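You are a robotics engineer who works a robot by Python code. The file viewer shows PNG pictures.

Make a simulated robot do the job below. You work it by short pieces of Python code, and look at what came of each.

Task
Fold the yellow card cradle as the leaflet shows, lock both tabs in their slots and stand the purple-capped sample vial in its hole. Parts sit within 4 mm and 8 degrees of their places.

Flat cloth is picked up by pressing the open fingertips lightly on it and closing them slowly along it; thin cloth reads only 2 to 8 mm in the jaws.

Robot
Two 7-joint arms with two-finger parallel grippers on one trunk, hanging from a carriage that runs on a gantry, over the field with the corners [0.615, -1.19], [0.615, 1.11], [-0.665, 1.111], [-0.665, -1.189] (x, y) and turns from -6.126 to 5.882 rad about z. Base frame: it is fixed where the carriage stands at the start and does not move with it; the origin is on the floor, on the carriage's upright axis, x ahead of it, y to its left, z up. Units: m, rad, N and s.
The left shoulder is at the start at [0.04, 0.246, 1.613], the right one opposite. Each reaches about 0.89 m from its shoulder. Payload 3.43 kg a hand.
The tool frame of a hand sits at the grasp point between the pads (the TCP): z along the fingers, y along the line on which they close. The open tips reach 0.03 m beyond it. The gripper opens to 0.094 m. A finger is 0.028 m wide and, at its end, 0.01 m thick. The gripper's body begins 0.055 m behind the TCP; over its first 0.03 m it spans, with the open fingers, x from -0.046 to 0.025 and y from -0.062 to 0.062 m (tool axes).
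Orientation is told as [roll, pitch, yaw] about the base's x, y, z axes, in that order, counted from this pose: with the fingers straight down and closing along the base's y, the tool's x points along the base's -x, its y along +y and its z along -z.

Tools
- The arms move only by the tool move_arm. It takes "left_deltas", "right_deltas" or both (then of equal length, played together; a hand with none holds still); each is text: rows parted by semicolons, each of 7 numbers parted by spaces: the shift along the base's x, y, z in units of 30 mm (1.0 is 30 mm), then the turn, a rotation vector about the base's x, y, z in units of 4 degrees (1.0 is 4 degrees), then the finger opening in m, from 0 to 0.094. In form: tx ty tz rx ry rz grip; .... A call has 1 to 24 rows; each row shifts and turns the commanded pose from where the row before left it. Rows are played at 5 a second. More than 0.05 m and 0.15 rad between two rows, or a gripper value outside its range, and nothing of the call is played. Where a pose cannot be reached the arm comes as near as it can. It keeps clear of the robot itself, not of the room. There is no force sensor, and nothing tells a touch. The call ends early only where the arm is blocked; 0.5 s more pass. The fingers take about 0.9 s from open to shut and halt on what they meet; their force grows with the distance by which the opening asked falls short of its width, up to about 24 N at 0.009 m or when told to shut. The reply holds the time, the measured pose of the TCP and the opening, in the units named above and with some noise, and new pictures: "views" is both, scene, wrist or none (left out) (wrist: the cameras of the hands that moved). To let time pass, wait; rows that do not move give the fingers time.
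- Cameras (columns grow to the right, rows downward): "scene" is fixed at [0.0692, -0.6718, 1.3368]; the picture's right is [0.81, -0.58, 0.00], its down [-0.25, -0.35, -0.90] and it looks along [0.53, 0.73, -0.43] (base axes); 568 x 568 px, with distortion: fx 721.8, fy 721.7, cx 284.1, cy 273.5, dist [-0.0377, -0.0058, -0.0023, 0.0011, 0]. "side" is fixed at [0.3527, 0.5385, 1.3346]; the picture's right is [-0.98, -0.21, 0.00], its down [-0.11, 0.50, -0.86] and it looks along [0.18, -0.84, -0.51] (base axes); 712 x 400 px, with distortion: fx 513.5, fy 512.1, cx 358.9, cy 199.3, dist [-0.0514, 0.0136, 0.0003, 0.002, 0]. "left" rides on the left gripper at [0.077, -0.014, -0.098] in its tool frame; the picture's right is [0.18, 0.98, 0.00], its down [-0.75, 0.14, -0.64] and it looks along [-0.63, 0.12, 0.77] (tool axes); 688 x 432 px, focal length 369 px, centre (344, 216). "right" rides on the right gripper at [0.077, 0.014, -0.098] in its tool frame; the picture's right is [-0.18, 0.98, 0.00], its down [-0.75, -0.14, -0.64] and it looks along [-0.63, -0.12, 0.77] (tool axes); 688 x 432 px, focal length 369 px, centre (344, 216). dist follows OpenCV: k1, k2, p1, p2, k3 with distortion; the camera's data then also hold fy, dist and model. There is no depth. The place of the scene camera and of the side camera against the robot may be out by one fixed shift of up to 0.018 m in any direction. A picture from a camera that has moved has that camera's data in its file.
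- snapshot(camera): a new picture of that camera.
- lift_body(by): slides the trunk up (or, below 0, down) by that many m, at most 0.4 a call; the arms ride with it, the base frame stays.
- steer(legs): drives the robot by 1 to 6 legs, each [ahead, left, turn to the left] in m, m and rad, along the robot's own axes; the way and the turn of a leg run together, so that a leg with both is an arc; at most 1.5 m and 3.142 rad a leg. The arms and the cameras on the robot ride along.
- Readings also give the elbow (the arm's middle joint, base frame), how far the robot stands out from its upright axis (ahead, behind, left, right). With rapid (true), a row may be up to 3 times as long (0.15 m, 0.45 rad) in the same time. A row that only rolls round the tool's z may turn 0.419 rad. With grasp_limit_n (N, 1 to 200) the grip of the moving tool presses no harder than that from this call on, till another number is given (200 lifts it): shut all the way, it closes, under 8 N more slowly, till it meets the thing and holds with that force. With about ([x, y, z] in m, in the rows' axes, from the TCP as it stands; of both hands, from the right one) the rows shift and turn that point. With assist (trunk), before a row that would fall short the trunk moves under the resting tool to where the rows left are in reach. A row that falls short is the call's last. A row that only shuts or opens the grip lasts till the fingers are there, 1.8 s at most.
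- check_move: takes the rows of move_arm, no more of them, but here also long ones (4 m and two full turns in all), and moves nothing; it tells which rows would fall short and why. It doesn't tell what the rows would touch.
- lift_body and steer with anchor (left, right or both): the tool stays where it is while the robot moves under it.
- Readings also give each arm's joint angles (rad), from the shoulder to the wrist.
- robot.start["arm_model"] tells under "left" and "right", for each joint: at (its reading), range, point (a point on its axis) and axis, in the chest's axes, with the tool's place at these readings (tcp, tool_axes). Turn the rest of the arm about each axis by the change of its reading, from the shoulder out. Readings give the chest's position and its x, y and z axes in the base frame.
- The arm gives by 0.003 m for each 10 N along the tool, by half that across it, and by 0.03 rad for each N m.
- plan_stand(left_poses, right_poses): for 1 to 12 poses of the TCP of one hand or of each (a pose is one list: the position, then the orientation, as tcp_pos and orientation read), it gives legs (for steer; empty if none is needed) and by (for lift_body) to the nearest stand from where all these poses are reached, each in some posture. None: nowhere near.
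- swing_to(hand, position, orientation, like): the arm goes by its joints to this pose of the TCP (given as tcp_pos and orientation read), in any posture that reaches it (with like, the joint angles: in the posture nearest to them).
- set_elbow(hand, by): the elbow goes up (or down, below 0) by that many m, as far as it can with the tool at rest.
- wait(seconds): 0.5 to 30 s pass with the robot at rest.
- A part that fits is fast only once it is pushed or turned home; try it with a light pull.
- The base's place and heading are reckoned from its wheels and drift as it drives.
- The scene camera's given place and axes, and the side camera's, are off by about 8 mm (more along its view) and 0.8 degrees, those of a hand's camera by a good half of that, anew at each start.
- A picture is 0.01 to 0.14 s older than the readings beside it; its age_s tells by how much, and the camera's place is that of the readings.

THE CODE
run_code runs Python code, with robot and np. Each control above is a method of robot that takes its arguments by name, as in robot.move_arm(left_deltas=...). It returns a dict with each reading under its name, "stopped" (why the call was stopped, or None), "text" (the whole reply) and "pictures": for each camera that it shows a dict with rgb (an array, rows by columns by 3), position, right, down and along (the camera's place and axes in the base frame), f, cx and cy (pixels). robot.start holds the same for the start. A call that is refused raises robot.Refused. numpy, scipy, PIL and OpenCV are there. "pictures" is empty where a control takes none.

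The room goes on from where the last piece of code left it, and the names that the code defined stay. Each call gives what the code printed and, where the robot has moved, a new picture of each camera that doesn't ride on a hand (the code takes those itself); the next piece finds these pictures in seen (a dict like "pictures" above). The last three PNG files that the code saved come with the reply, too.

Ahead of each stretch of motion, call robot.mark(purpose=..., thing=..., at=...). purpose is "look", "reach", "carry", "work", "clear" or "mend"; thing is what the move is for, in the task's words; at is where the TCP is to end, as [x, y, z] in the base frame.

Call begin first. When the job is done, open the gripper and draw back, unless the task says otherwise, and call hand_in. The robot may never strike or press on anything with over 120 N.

Request:
begin()

```text
The code runs in /workdir/runs/start0.
t: 0.0
left_tcp_pos: [0.4524, 0.0993, 1.0471]
left_orientation: [0.001, -0.001, -0.001]
left_grip_width: 0.0939
left_joint angles: [0.133, -0.045, -0.333, 1.393, -0.035, -1.532, 0.372]
left_elbow: [0.1123, 0.2194, 1.2811]
right_tcp_pos: [0.478, -0.352, 1.1184]
right_orientation: [0.001, -0.001, 0.0]
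right_grip_width: 0.094
right_joint angles: [0.166, 0.04, 0.229, 1.552, 0.009, -1.723, -0.243]
right_elbow: [0.1238, -0.2691, 1.2862]
trunk travel left (down, up): [-0.766, 0.015]
robot x, y, heading: [0.0003, 0.0014, -0.006]
stands out: [0.525, 0.094, 0.306, 0.413]
chest position: [0.0004, 0.0002, 1.6134]
chest axes: [[1.0, 0.0, 0.0], [0.0, 1.0, 0.0], [0.0, 0.0, 1.0]]
at 0 s; pictures: scene, side
```

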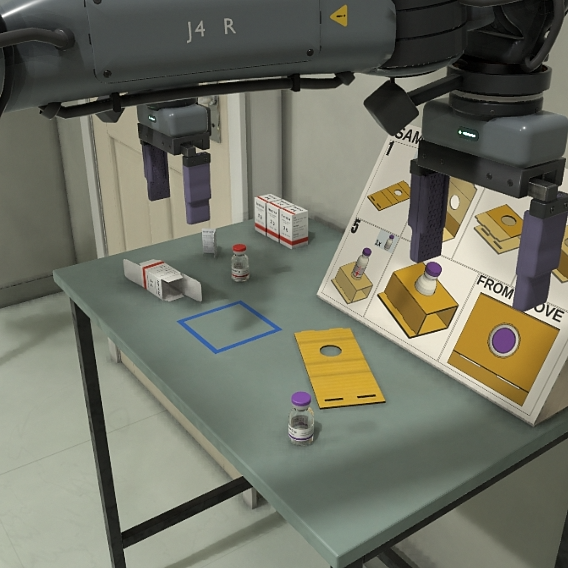

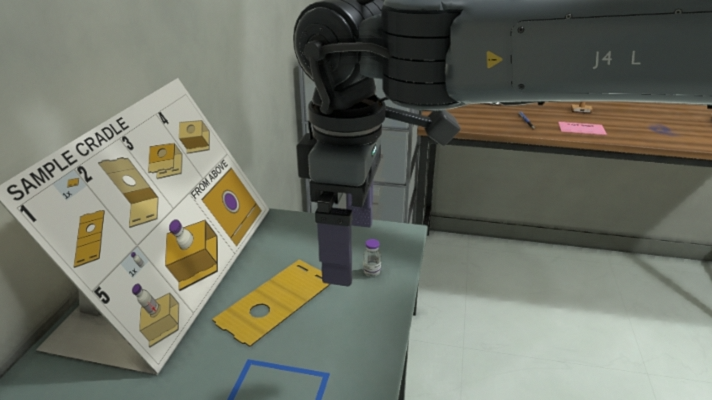

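```python
from PIL import Image
import cv2, os
print(os.getcwd())
print(robot.start.keys())
print(robot.start['arm_model'])
P={}
for c in ['scene','side','left','right']:
    r=robot.snapshot(camera=c)
    P[c]=r['pictures'][c]
    print(c,{k:v for k,v in P[c].items() if k!='rgb'})
Image.fromarray(P['left']['rgb']).resize((1376,864),Image.LANCZOS).save('l.png')
Image.fromarray(P['right']['rgb']).resize((1376,864),Image.LANCZOS).save('r.png')
Image.fromarray(P['side']['rgb'][60:400,0:420]).resize((1260,1020),Image.LANCZOS).save('s.png')
```

```text
/workdir/runs/start0
dict_keys(['stopped', 'text', 't', 'left_tcp_pos', 'left_orientation', 'left_grip_width', 'left_joint angles', 'left_elbow', 'right_tcp_pos', 'right_orientation', 'right_grip_width', 'right_joint angles', 'right_elbow', 'trunk travel left (down, up)', 'robot x, y, heading', 'stands out', 'chest position', 'chest axes', 'pictures', 'arm_model'])
{'left': {'at': [0.1323, -0.04468, -0.33371, 1.39295, -0.03456, -1.53257, 0.37106], 'range': [[-1.15192, 2.96706], [-0.40143, 2.56563], [-2.56563, 2.56563], [0.03491, 2.51327], [-1.46608, 1.46608], [-2.00713, 2.00713], [-3.00197, 3.00197]], 'point': [[0.04, 0.1732, 0.0], [0.04, 0.2462, 0.0], [0.0534, 0.2416, -0.1006], [0.1139, 0.2208, -0.3311], [0.3797, 0.1278, -0.3732], [0.4525, 0.0995, -0.3762], [0.4525, 0.0995, -0.4312]], 'axis': [[0.0, -1.0, 0.0], [0.9913, 0.0, 0.1319], [-0.1317, 0.0447, 0.9903], [-0.3303, -0.9439, -0.0013], [0.0357, -0.0139, 0.9993], [-0.3626, -0.9319, 0.0], [0.0, 0.0, 1.0]], 'slides': [False, False, False, False, False, False, False], 'tcp': [0.4525, 0.0995, -0.5662], 'tool_axes': [[-1.0, 0.0001, 0.0], [0.0001, 1.0, 0.0], [0.0, 0.0, -1.0]]}, 'right': {'at': [0.16633, 0.04067, 0.22934, 1.55212, 0.00908, -1.72316, -0.24173], 'range': [[-1.15192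, 2.96706], [-0.40143, 2.56563], [-2.56563, 2.56563], [0.03491, 2.51327], [-1.46608, 1.46608], [-2.00713, 2.00713], [-3.00197, 3.00197]], 'point': [[0.04, -0.1732, 0.0], [0.04, -0.2462, 0.0], [0.0568, -0.2503, -0.1001], [0.126, -0.267, -0.3285], [0.4029, -0.3327, -0.3164], [0.4779, -0.3512, -0.3046], [0.4779, -0.3512, -0.3596]], 'axis': [[0.0, -1.0, 0.0], [-0.9862, 0.0, -0.1655], [0.1654, -0.0406, -0.9854], [-0.2307, -0.973, 0.0014], [0.1475, -0.0364, -0.9884], [-0.2394, -0.9709, 0.0], [0.0001, 0.0, -1.0]], 'slides': [False, False, False, False, False, False, False], 'tcp': [0.4779, -0.3512, -0.4946], 'tool_axes': [[-1.0, 0.0, -0.0001], [0.0, 1.0, 0.0], [0.0001, 0.0, -1.0]]}}
scene {'position': array([ 0.0692, -0.6718,  1.3368]), 'right': array([ 0.8123, -0.5833,  0.    ]), 'down': array([-0.2524, -0.3516, -0.9015]), 'along': array([ 0.5258,  0.7323, -0.4328]), 'f': 721.8, 'cx': 284.1, 'cy': 273.5, 'fy': 721.7, 'dist': array([-0.0377, -0.0058, -0.0023,  0.0011,  0.    ]), 'model': 'radial', 'age_s': 0.059}
side {'position': array([0.3527, 0.5385, 1.3346]), 'right': array([-0.9777, -0.21  ,  0.    ]), 'down': array([-0.1071,  0.4987, -0.8601]), 'along': array([ 0.1806, -0.841 , -0.5101]), 'f': 513.5, 'cx': 358.9, 'cy': 199.3, 'fy': 512.1, 'dist': array([-0.0514,  0.0136,  0.0003,  0.002 ,  0.    ]), 'model': 'radial', 'age_s': 0.044}
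left {'position': array([0.3756, 0.0838, 1.146 ]), 'right': array([-1.831e-01,  9.831e-01, -8.000e-04]), 'down': array([0.7533, 0.1409, 0.6424]), 'along': array([ 0.6316,  0.117 , -0.7664]), 'f': 369.4, 'cx': 344.0, 'cy': 216.0, 'age_s': 0.051}
right {'position': array([ 0.401 , -0.3364,  1.2162]), 'right': array([ 1.843e-01,  9.829e-01, -1.000e-04]), 'down': array([ 0.7538, -0.1412,  0.6419]), 'along': array([ 0.6309, -0.1183, -0.7669]), 'f': 369.4, 'cx': 344.0, 'cy': 216.0, 'age_s': 0.044}
at 0 s; pictures: l.png, r.png, s.png
```

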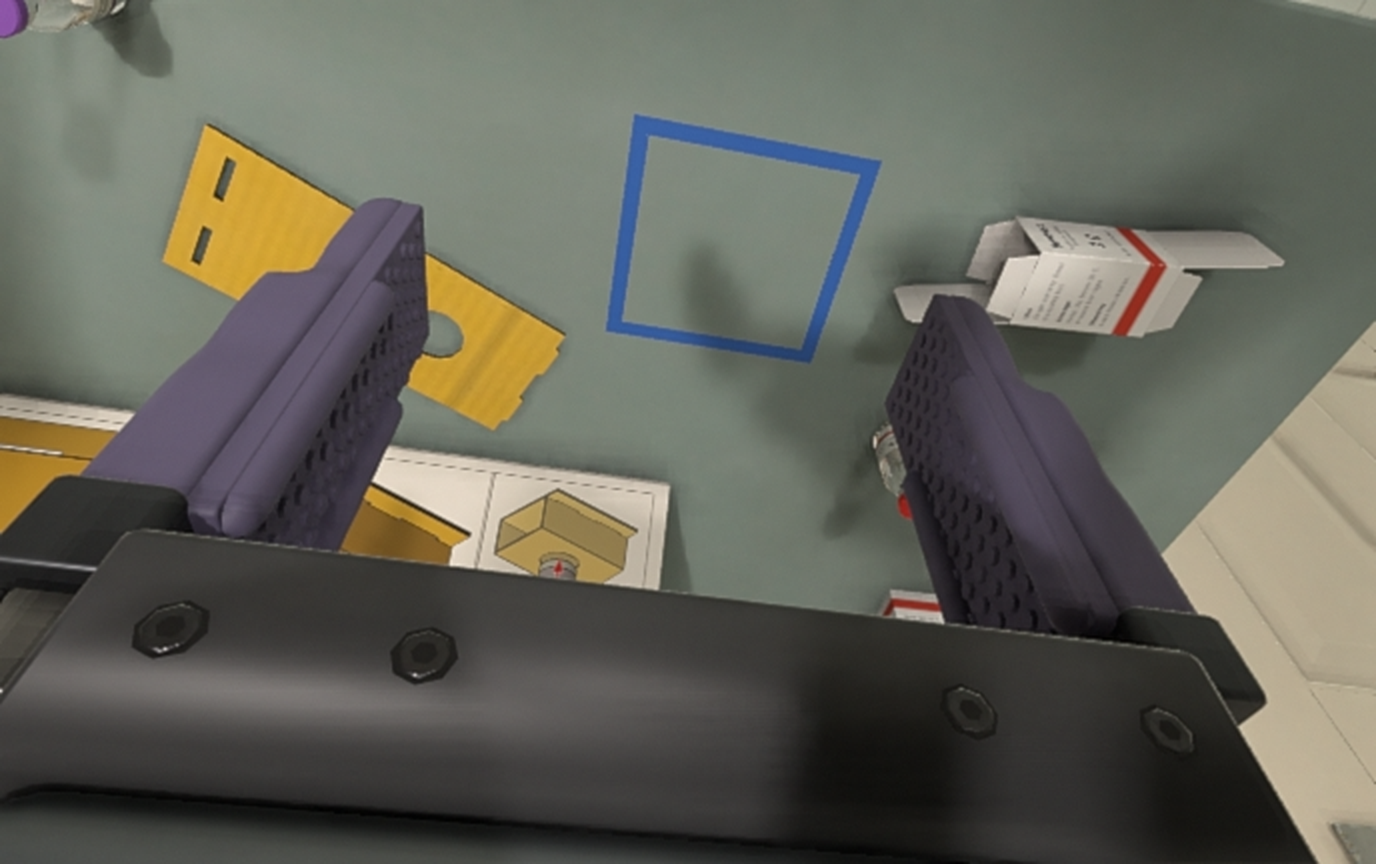

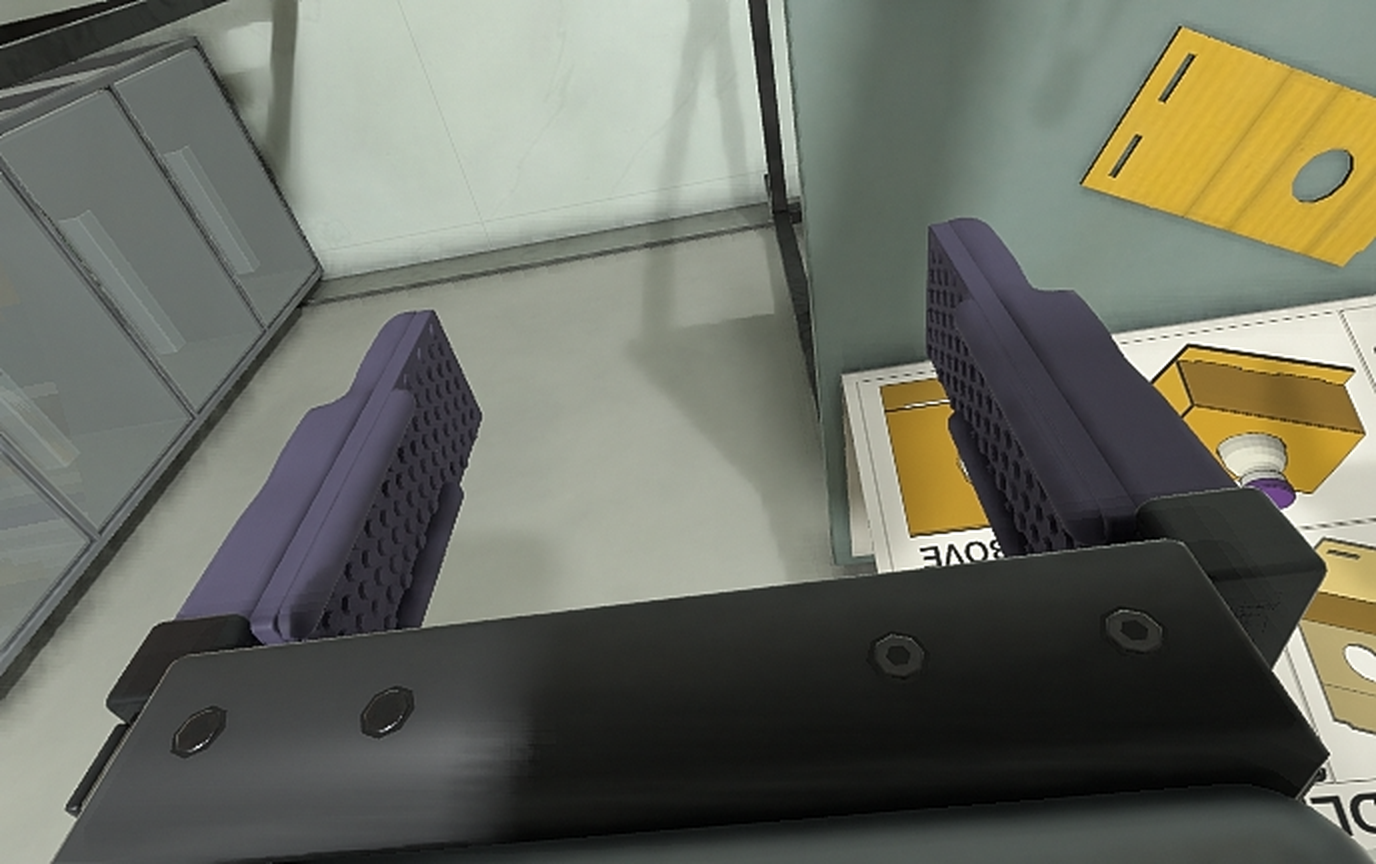

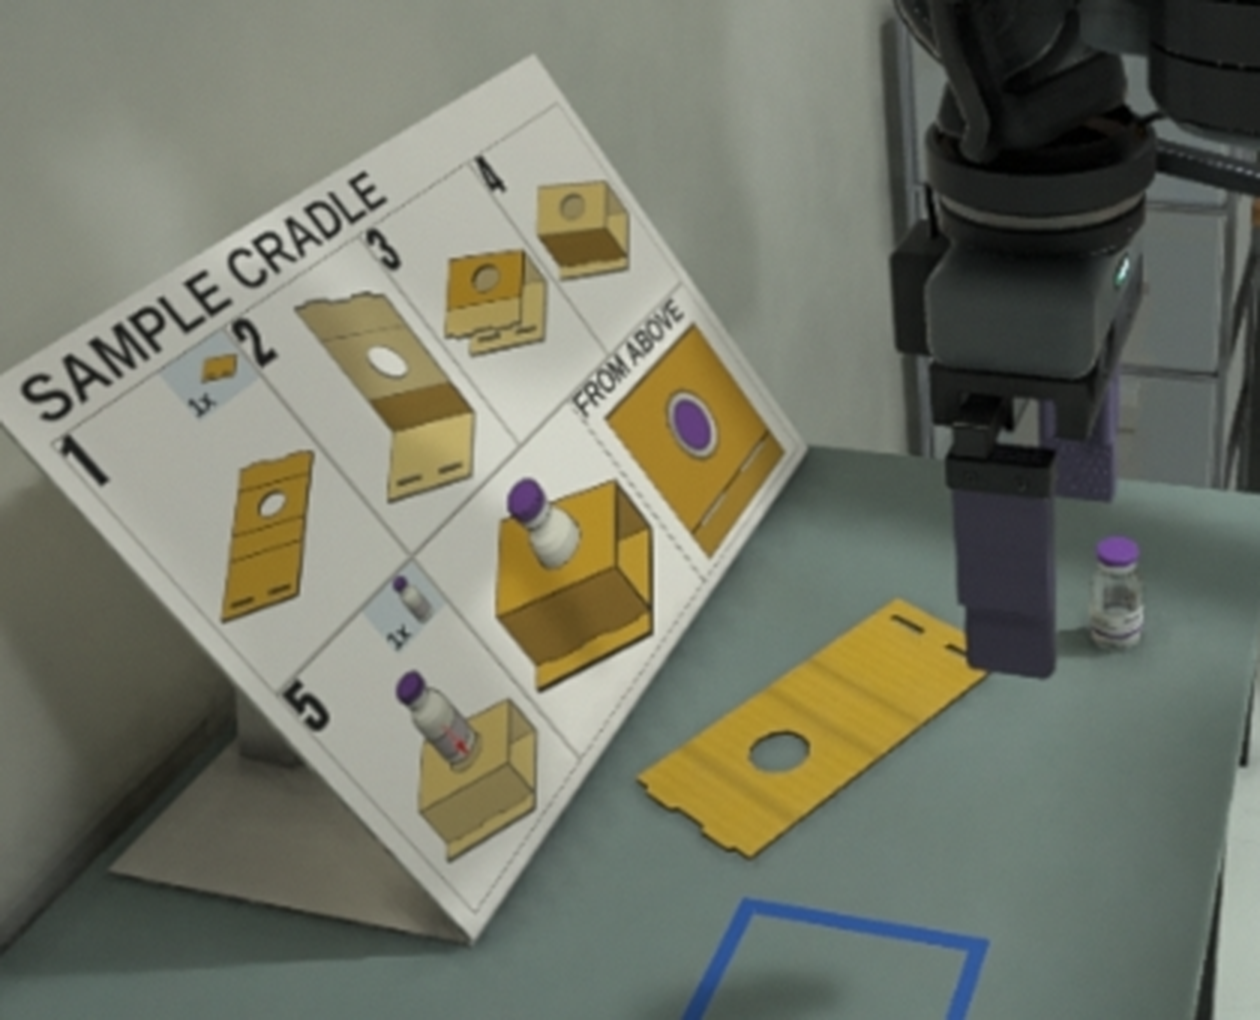

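```python
def crop(img,x0,y0,x1,y1,s,name,grid=True):
    a=img[y0:y1,x0:x1]
    a=cv2.resize(a,None,fx=s,fy=s,interpolation=cv2.INTER_CUBIC)
    if grid:
        a=a.copy()
        st=10 if (x1-x0)<=200 else 20
        for x in range((x0//st+1)*st,x1,st):
            X=int((x-x0+0.5)*s); cv2.line(a,(X,0),(X,8),(255,0,0),1); 
            if x%(2*st)==0: cv2.putText(a,str(x),(X-12,20),cv2.FONT_HERSHEY_SIMPLEX,0.4,(255,0,0),1)
        for y in range((y0//st+1)*st,y1,st):
            Y=int((y-y0+0.5)*s); cv2.line(a,(0,Y),(8,Y),(255,0,0),1); 
            if y%(2*st)==0: cv2.putText(a,str(y),(10,Y+4),cv2.FONT_HERSHEY_SIMPLEX,0.4,(255,0,0),1)
    Image.fromarray(a).save(name)
def avg(cam,n=6):
    ims=[]
    for i in range(n):
        p=robot.snapshot(camera=cam)['pictures'][cam]; ims.append(p['rgb'].astype(float))
    p=dict(p); p['rgb']=np.clip(np.mean(ims,0)+.5,0,255).astype(np.uint8); return p
for c in P: P[c]=avg(c)
crop(P['scene']['rgb'],270,300,420,460,7,'a.png')
crop(P['scene']['rgb'],310,120,568,430,4,'b.png')
crop(P['right']['rgb'],520,0,688,150,7,'c.png')
```

```text
at 0 s; pictures: a.png, b.png, c.png
```

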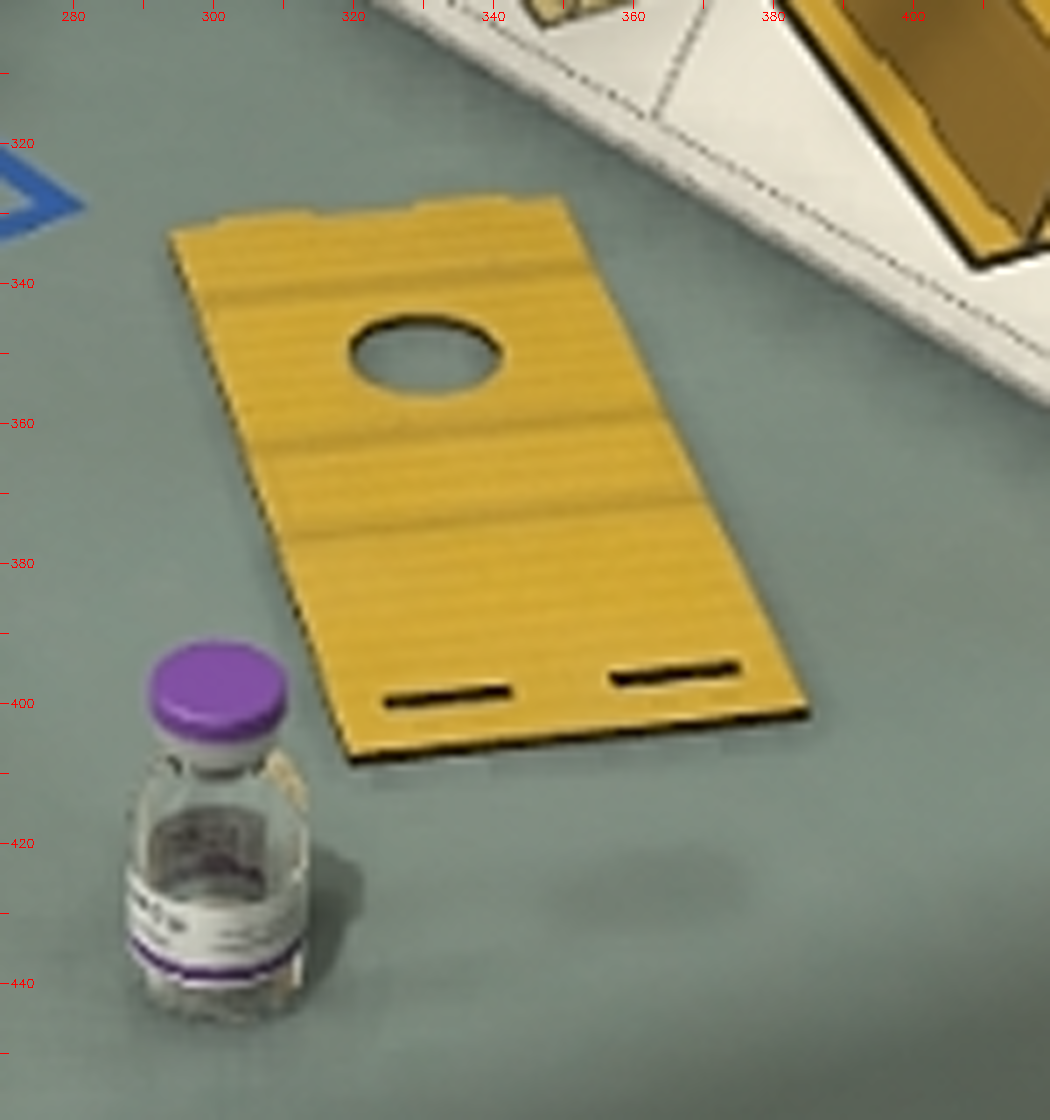

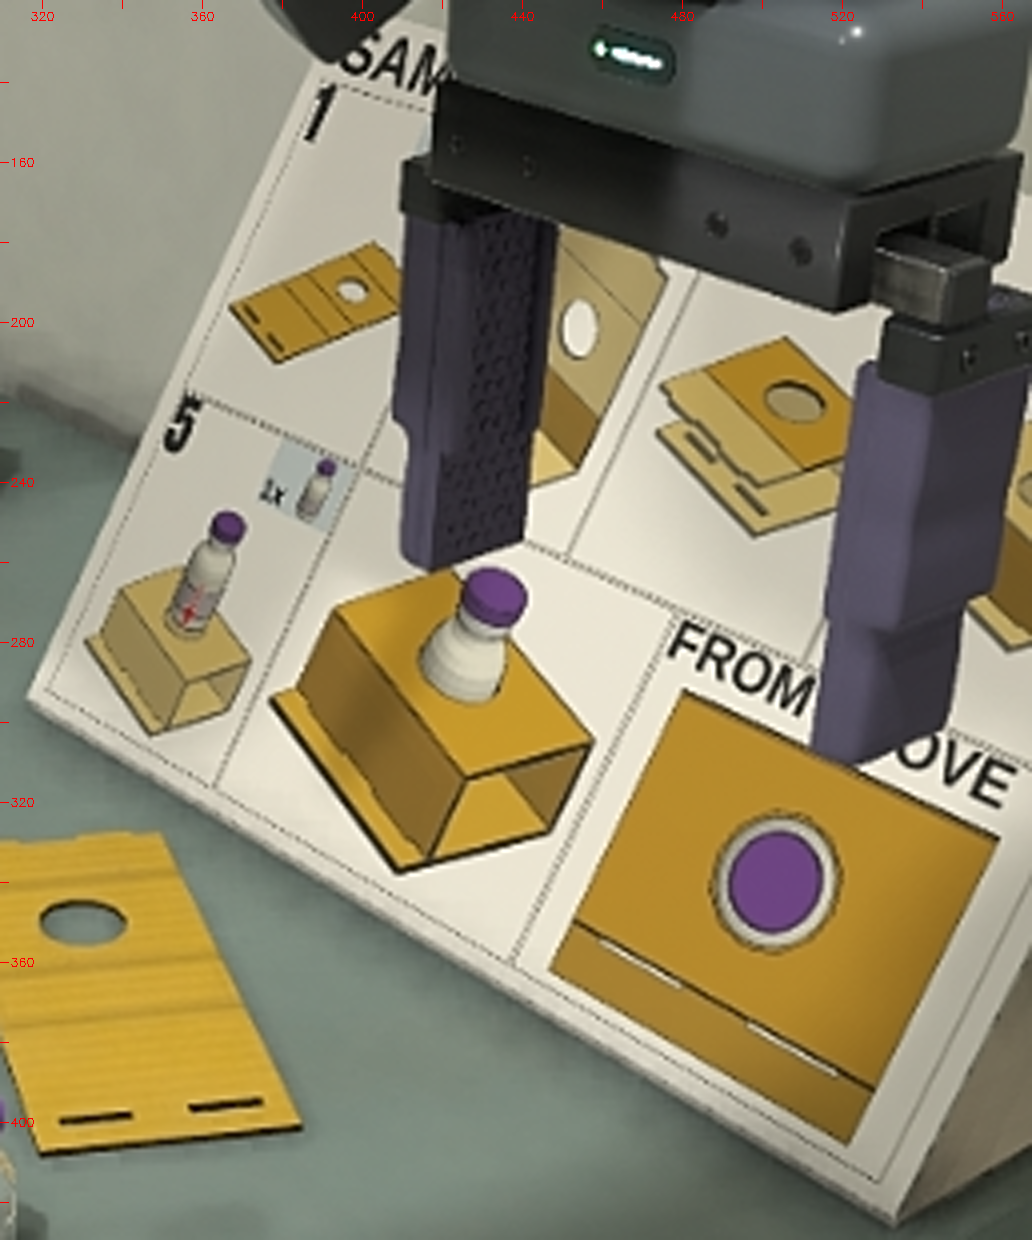

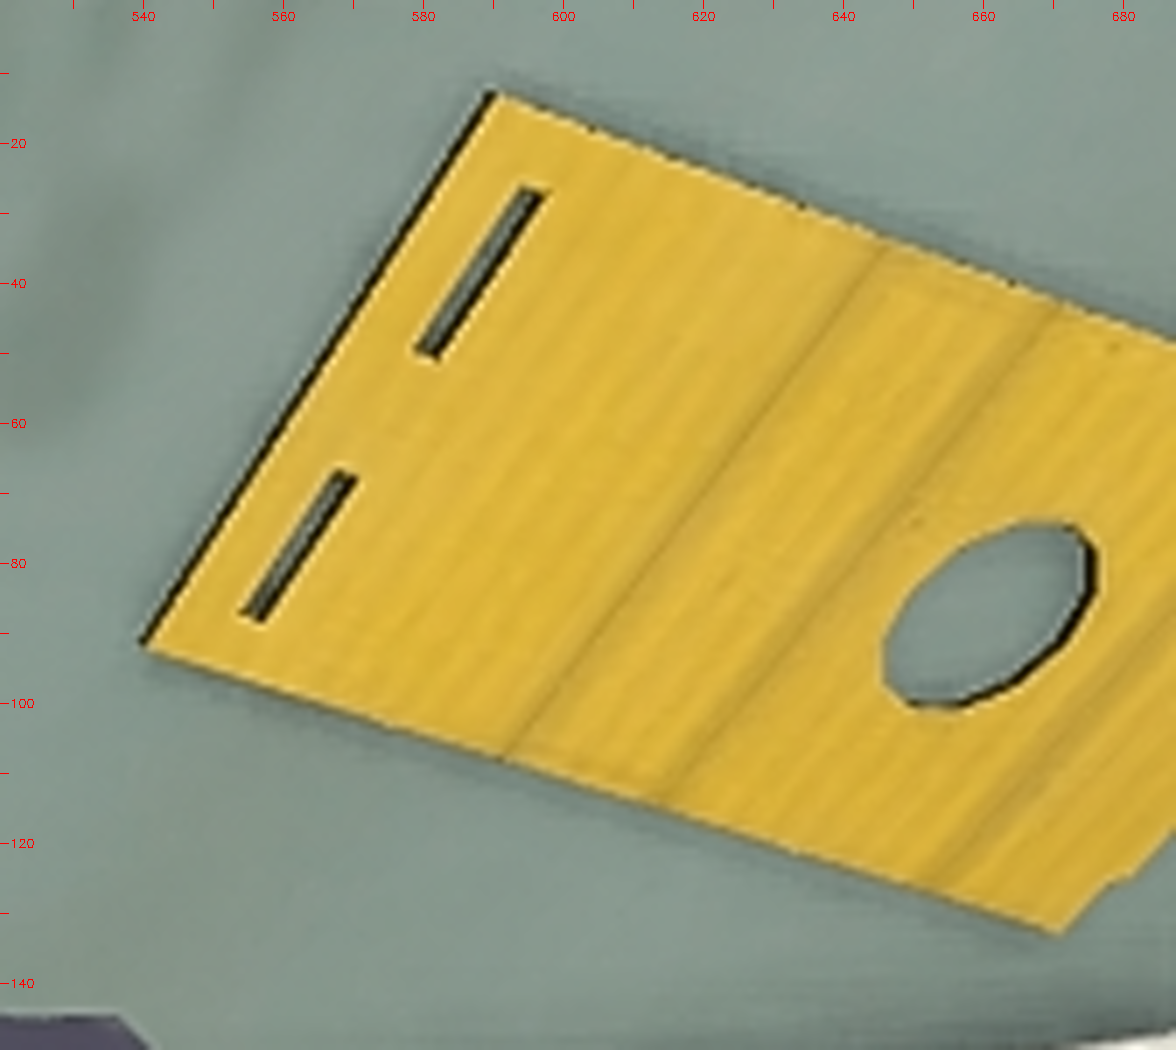

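```python
crop(P['left']['rgb'],70,50,300,225,6,'a.png')
crop(P['side']['rgb'],200,230,400,360,7,'b.png')
crop(P['side']['rgb'],60,100,230,250,8,'c.png')
```

```text
at 0 s; pictures: a.png, b.png, c.png
```

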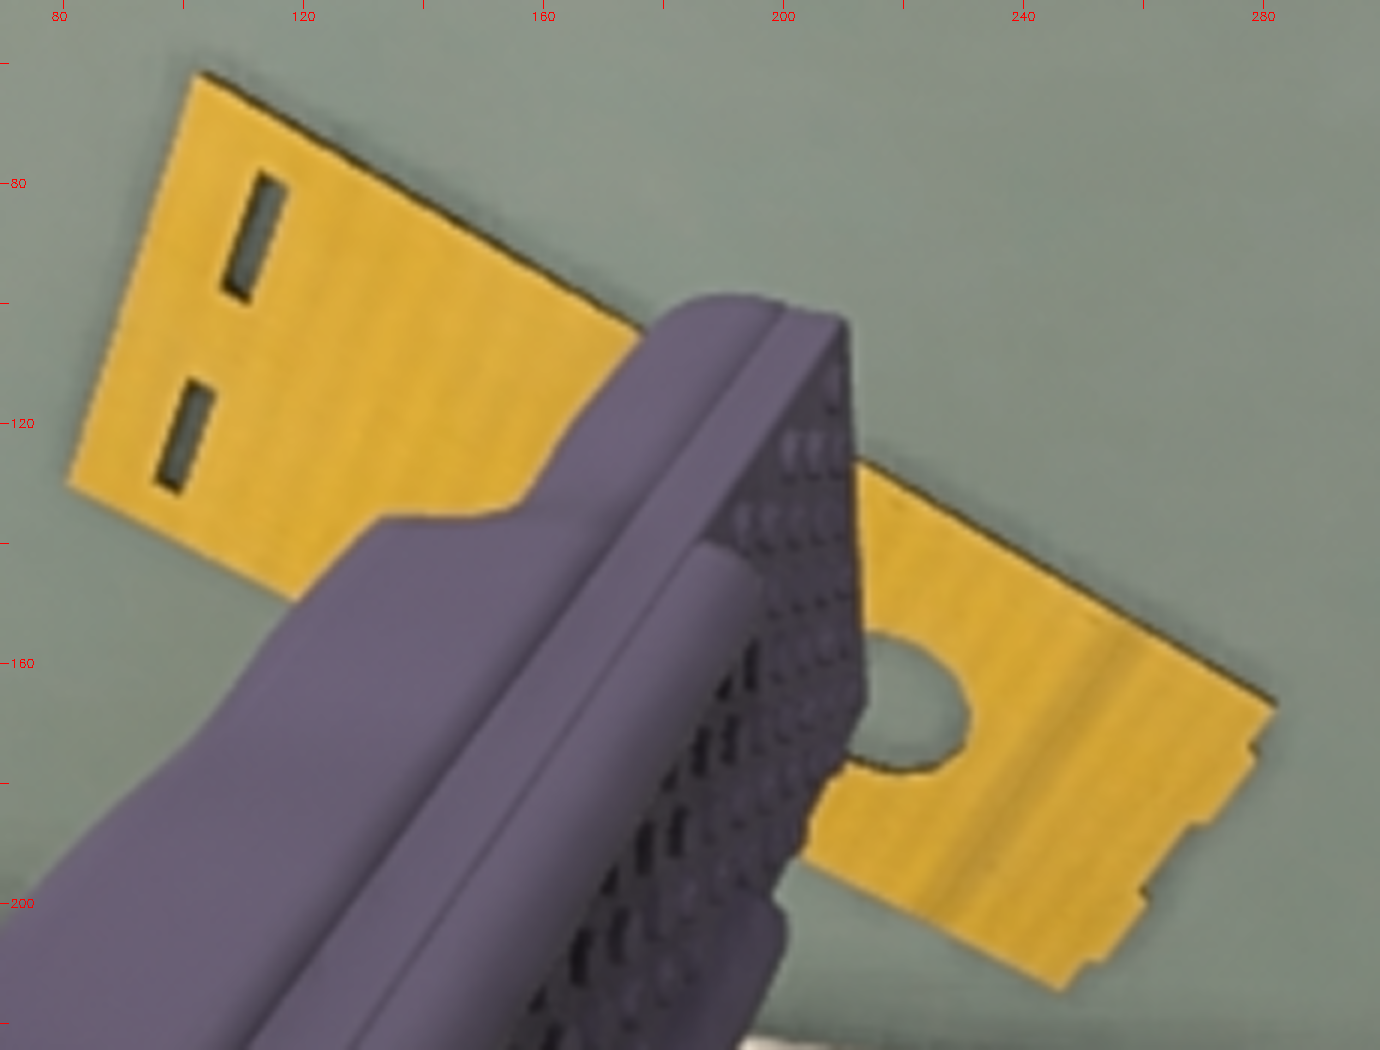

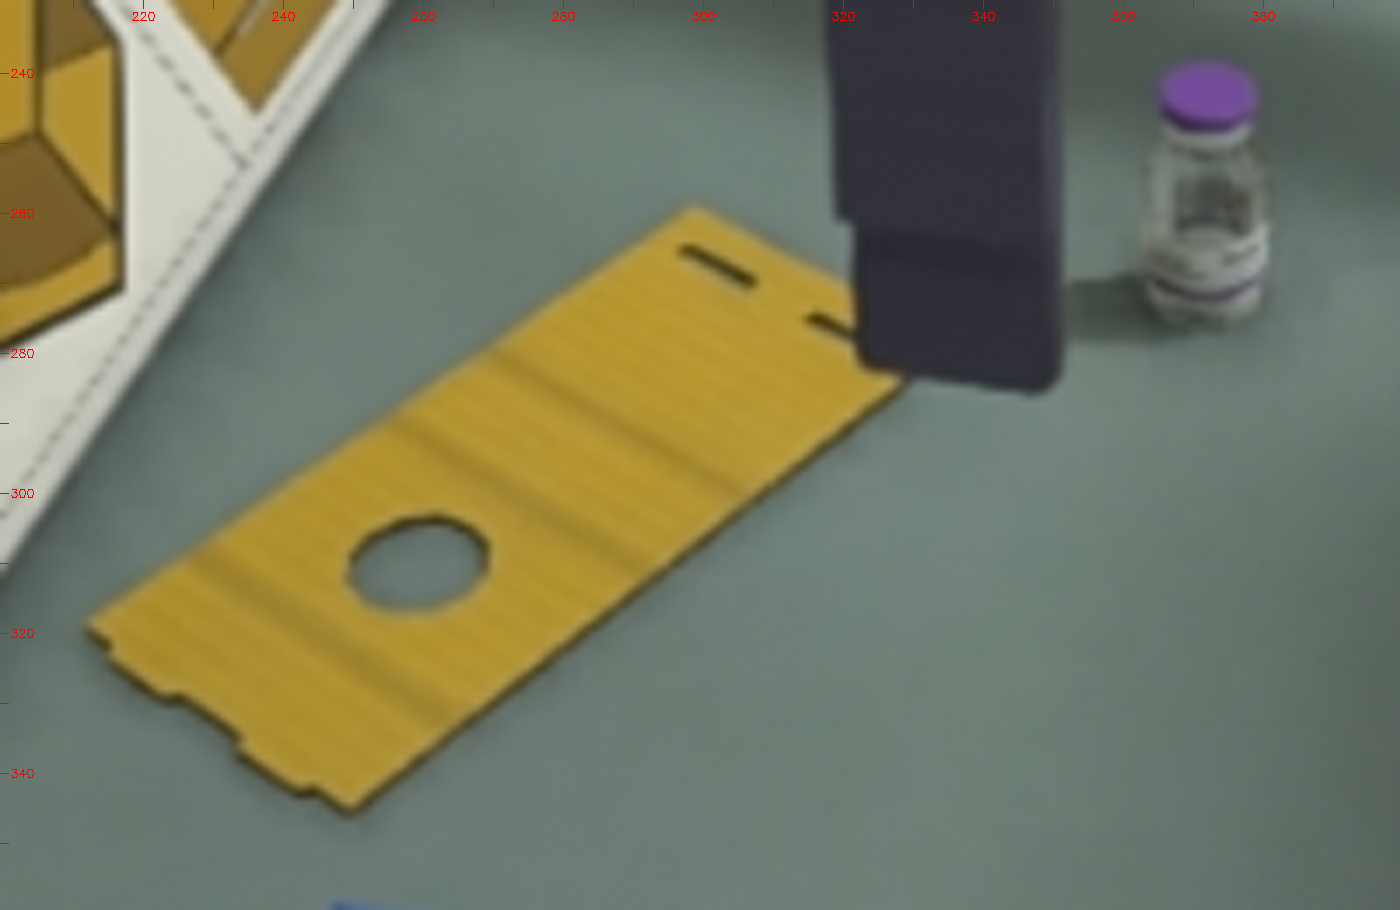

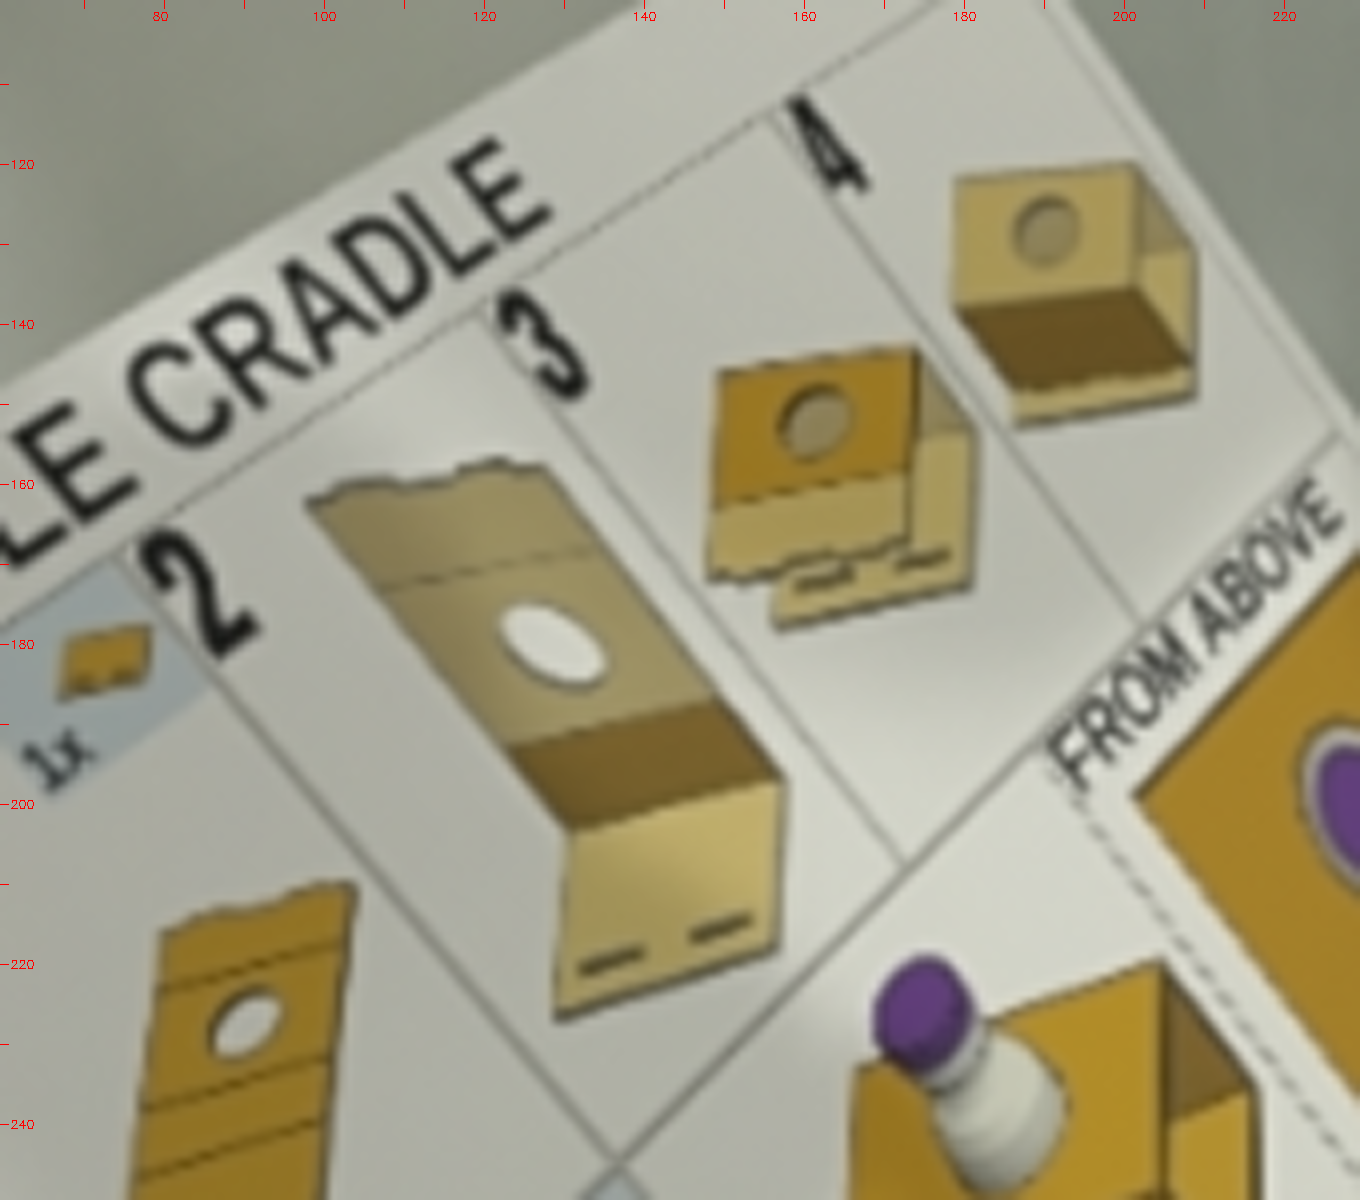

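```python
from scipy.spatial.transform import Rotation as Rot
from scipy.optimize import least_squares
def camRT(p):
    R=np.array([p['right'],p['down'],p['along']]); U,_,Vt=np.linalg.svd(R); return U@Vt,np.array(p['position'],float)
def proj(p,X,corr=None):
    R,t=camRT(p)
    if corr is not None:
        t=t+R.T@corr[:3]; R=Rot.from_rotvec(corr[3:6]).as_matrix()@R
    X=np.atleast_2d(X); c=(X-t)@R.T
    x=c[:,0]/c[:,2]; y=c[:,1]/c[:,2]
    if 'dist' in p:
        k1,k2,p1,p2,k3=p['dist']; r2=x*x+y*y; d=1+k1*r2+k2*r2*r2+k3*r2**3
        x,y=x*d+2*p1*x*y+p2*(r2+2*x*x), y*d+p1*(r2+2*y*y)+2*p2*x*y
    return np.stack([p['f']*x+p['cx'],p.get('fy',p['f'])*y+p['cy']],1)
def ray(p,uv,corr=None):
    R,t=camRT(p)
    if corr is not None:
        t=t+R.T@corr[:3]; R=Rot.from_rotvec(corr[3:6]).as_matrix()@R
    K=np.array([[p['f'],0,p['cx']],[0,p.get('fy',p['f']),p['cy']],[0,0,1]])
    n=cv2.undistortPoints(np.array([[uv]],float),K,np.array(p.get('dist',np.zeros(5)),float))[0,0]
    d=R.T@np.array([n[0],n[1],1]); return t,d/np.linalg.norm(d)
def onz(p,uv,z,corr=None):
    t,d=ray(p,uv,corr); return t+d*(z-t[2])/d[2]
def tri(rs):
    A=np.zeros((3,3));b=np.zeros(3)
    for t,d in rs:
        M=np.eye(3)-np.outer(d,d);A+=M;b+=M@t
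    X=np.linalg.solve(A,b); return X,[round(1000*np.linalg.norm(np.cross(X-t,d)),1) for t,d in rs]
obs={'A':{'scene':(319.4,407.6),'left':(102,61.5),'right':(590.5,12.6)},
'B':{'scene':(385.2,400.8),'left':(80.5,130.2),'right':(540.4,92.1),'side':(298.9,258.8)},
'C':{'scene':(349.8,327.5),'left':(246.3,215),'right':(670.9,133.1),'side':(211.6,318.5)},
'D':{'scene':(293.5,332.6),'left':(282.2,167.7),'side':(249.8,344.9)},
'cap':{'scene':(300.6,397),'side':(372,242.6)}}
for k,o in obs.items():
    print(k,*tri([ray(P[c],uv) for c,uv in o.items()]))
    if 'left' in o and 'right' in o: print('   LR',*tri([ray(P[c],o[c]) for c in ['left','right']]))
crop(P['scene']['rgb'],160,280,300,370,8,'a.png')
crop(P['left']['rgb'],290,40,460,200,7,'b.png')
crop(P['side']['rgb'],210,340,350,400,8,'c.png')
```

```text
A [ 0.52338464 -0.11041525  0.80630141] [np.float64(2.8), np.float64(4.2), np.float64(1.8)]
   LR [ 0.52303285 -0.11046701  0.80344189] [np.float64(2.7), np.float64(2.7)]
B [ 0.60327489 -0.14309362  0.79738143] [np.float64(6.1), np.float64(8.8), np.float64(1.0), np.float64(8.9)]
   LR [ 0.59823037 -0.14753781  0.80364339] [np.float64(2.5), np.float64(2.5)]
C [0.68898972 0.02548091 0.79492212] [np.float64(6.7), np.float64(7.9), np.float64(0.8), np.float64(7.5)]
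   LR [0.68340393 0.01936409 0.80063489] [np.float64(2.2), np.float64(2.2)]
D [0.61206917 0.06322469 0.7945286 ] [np.float64(6.8), np.float64(7.3), np.float64(6.7)]
cap [ 0.47762378 -0.13004141  0.85244976] [np.float64(3.7), np.float64(3.7)]
at 0 s; pictures: a.png, b.png, c.png
```

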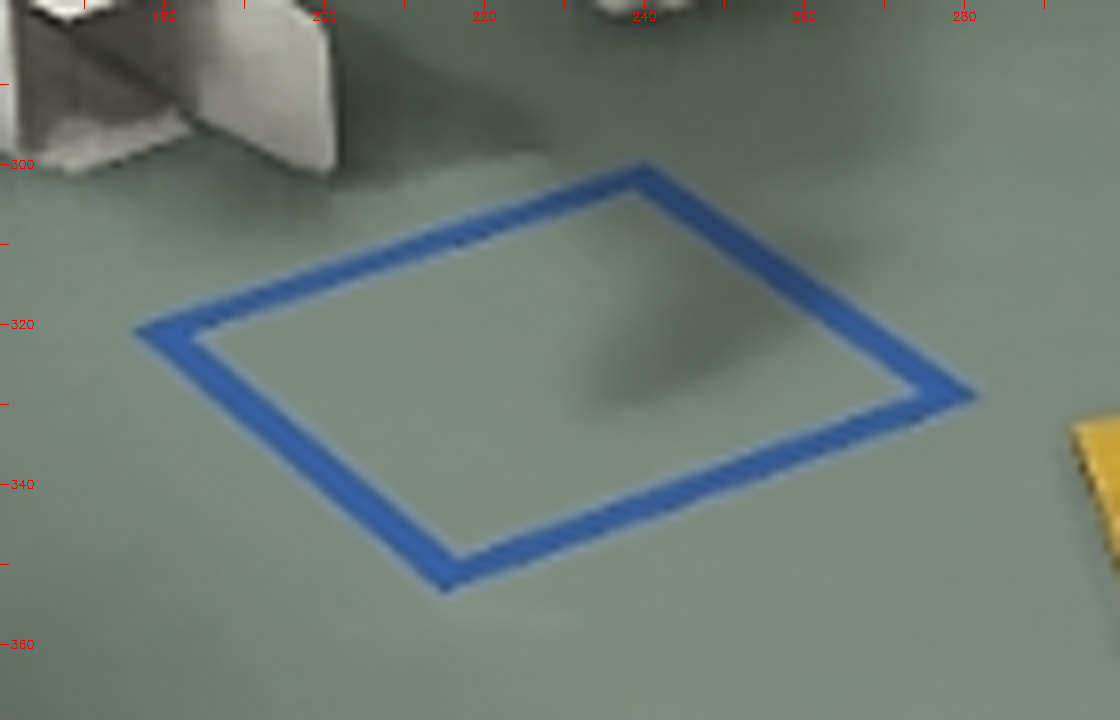

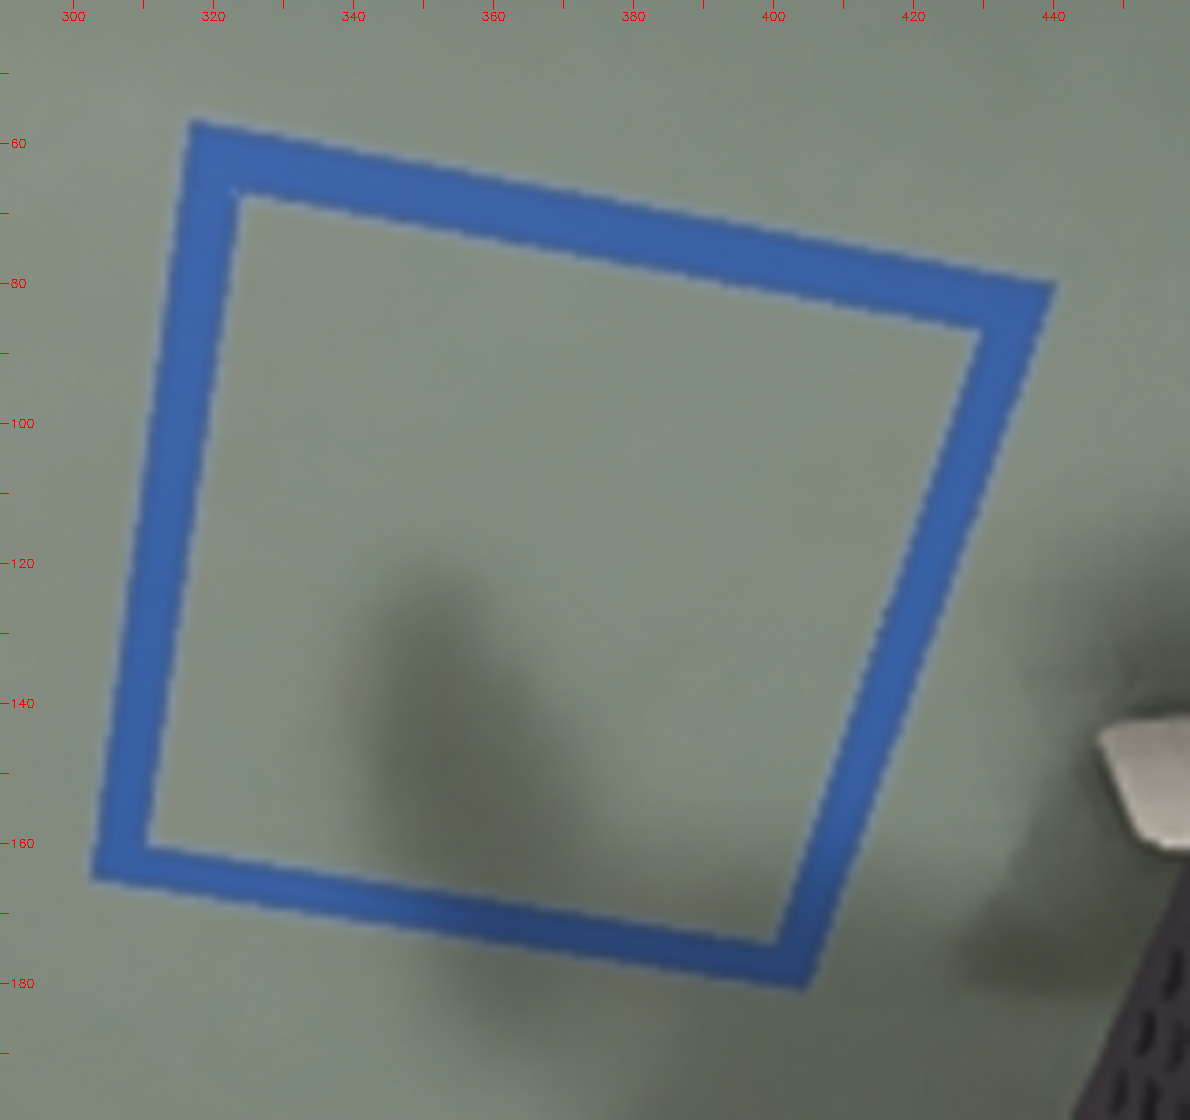

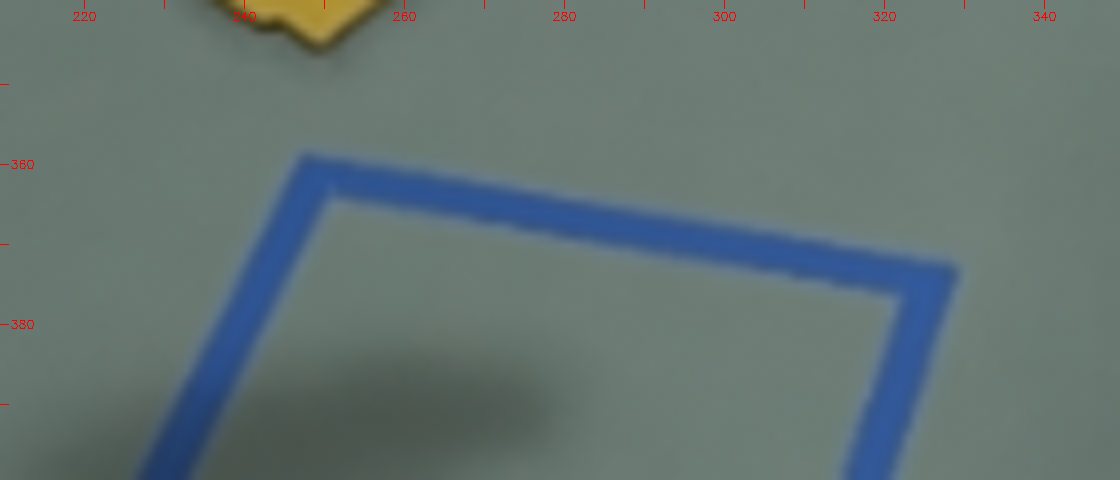

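```python
def px(x0,y0,s,X,Y): return (x0+X/s-.5,y0+Y/s-.5)
obs['S1']={'scene':px(160,280,8,445,594),'left':px(290,40,7,191,119),'side':px(210,340,8,961,266)}
obs['S2']={'scene':px(160,280,8,980,396),'left':px(290,40,7,90,880),'side':px(210,340,8,303,152)}
obs['S3']={'scene':px(160,280,8,646,161),'left':px(290,40,7,808,992)}
obs['S4']={'scene':px(160,280,8,130,330),'left':px(290,40,7,1057,283)}
cams=['scene','side','left','right']
def cardpt(q,u,v,dz=0): # origin: middle of slot end; u along length, v to the left of u
    c,s=np.cos(q[2]),np.sin(q[2]); return np.array([q[0]+u*c-v*s,q[1]+u*s+v*c,q[3]+dz])
def res(x):
    q=x[:4];L,W=x[4:6];S=x[6:14].reshape(4,2);cap=x[14:17];co=x[17:].reshape(4,6)
    pts={'A':cardpt(q,0,W/2),'B':cardpt(q,0,-W/2),'C':cardpt(q,L,-W/2),'D':cardpt(q,L,W/2),'cap':cap}
    for i in range(4): pts['S%d'%(i+1)]=np.r_[S[i],q[3]-0.002]
    r=[]
    for k,o in obs.items():
        for c,uv in o.items():
            r+=list((proj(P[c],pts[k],co[cams.index(c)])[0]-uv)/0.5)
    for i,c in enumerate(cams):
        s=(0.009,0.009) if i<2 else (0.003,0.005)
        r+=list(co[i,:3]/s[0])+list(co[i,3:]/s[1])
    return np.array(r)
x0=np.r_[0.56,-0.13,1.1,0.8,0.19,0.085,[.5,.1,.6,.1,.6,.2,.5,.2],[.477,-.13,.85],np.zeros(24)]
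sol=least_squares(res,x0); x=sol.x
np.set_printoptions(precision=4,suppress=True,linewidth=150)
print(x[:6],x[6:14],x[14:17]); print(x[17:].reshape(4,6)); print(np.round(sol.fun,1))
print(np.sqrt(np.diag(np.linalg.inv(sol.jac.T@sol.jac)))[:6])
q=x[:4].copy(); CO={c:x[17:].reshape(4,6)[i] for i,c in enumerate(cams)}
def rect(p,q,corr,name=None,s=6000,u0=-0.02,u1=0.22,v0=-0.06,v1=0.06,dz=0):
    us=np.arange(u0,u1,1/s);vs=np.arange(v1,v0,-1/s);U,V=np.meshgrid(us,vs)
    c,sn=np.cos(q[2]),np.sin(q[2])
    X=np.stack([q[0]+U*c-V*sn,q[1]+U*sn+V*c,np.full_like(U,q[3]+dz)],-1).reshape(-1,3)
    uv=proj(p,X,corr).reshape(U.shape+(2,)).astype(np.float32)
    a=cv2.remap(p['rgb'],uv[...,0],uv[...,1],cv2.INTER_CUBIC)
    for u in np.arange(np.ceil(u0*100)/100,u1,0.01):
        X=int((u-u0)*s);cv2.line(a,(X,0),(X,14),(255,0,0),1);cv2.putText(a,'%d'%round(u*1000),(X-10,26),0,0.4,(255,0,0),1)
    for v in np.arange(np.ceil(v0*100)/100,v1,0.01):
        Y=int((v1-v)*s);cv2.line(a,(0,Y),(14,Y),(255,0,0),1);cv2.putText(a,'%d'%round(v*1000),(16,Y+4),0,0.4,(255,0,0),1)
    if name: Image.fromarray(a).save(name)
    return a
Image.fromarray(np.vstack([rect(P[c],q,CO[c]) for c in ['left','right']])).save('a.png')
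Image.fromarray(np.vstack([rect(P[c],q,CO[c]) for c in ['scene','side']])).save('b.png')
```

```text
[ 0.5603 -0.1258  1.1098  0.8028  0.1859  0.0841] [0.4842 0.0808 0.5997 0.0809 0.5998 0.1967 0.4839 0.1966] [ 0.4696 -0.1392  0.8598]
[[ 0.001   0.0008 -0.007   0.0015  0.0052 -0.0064]
 [ 0.0046 -0.0109  0.0086 -0.0013 -0.0029 -0.0021]
 [ 0.0013  0.0012  0.003   0.0022 -0.0005 -0.0019]
 [-0.     -0.0011 -0.0018 -0.0025 -0.0036  0.0019]]
[ 0.   0.3  0.5 -0.1  0.3  0.2  0.1  0.  -0.4  0.2 -0.7 -0.  -0.1  0.4 -0.2  0.2 -0.1 -0.2  0.3 -0.2  0.  -0.1  0.3  0.  -0.2 -0.4 -0.6  0.3  0.2
 -0.1  0.2  0.2 -0.4 -0.4 -0.1  0.2  0.2 -0.3  0.1 -0.1  0.3  0.1  0.3 -0.4 -0.2  0.  -0.1  0.1  0.   0.   0.  -0.   0.1  0.1 -0.8  0.2  0.6 -0.7
  0.5 -1.2  1.  -0.1 -0.3 -0.2  0.4  0.4  1.   0.4 -0.1 -0.4 -0.  -0.4 -0.6 -0.5 -0.7  0.4]
[0.0028 0.0023 0.0035 0.0039 0.0014 0.0007]
at 0 s; pictures: a.png, b.png
```

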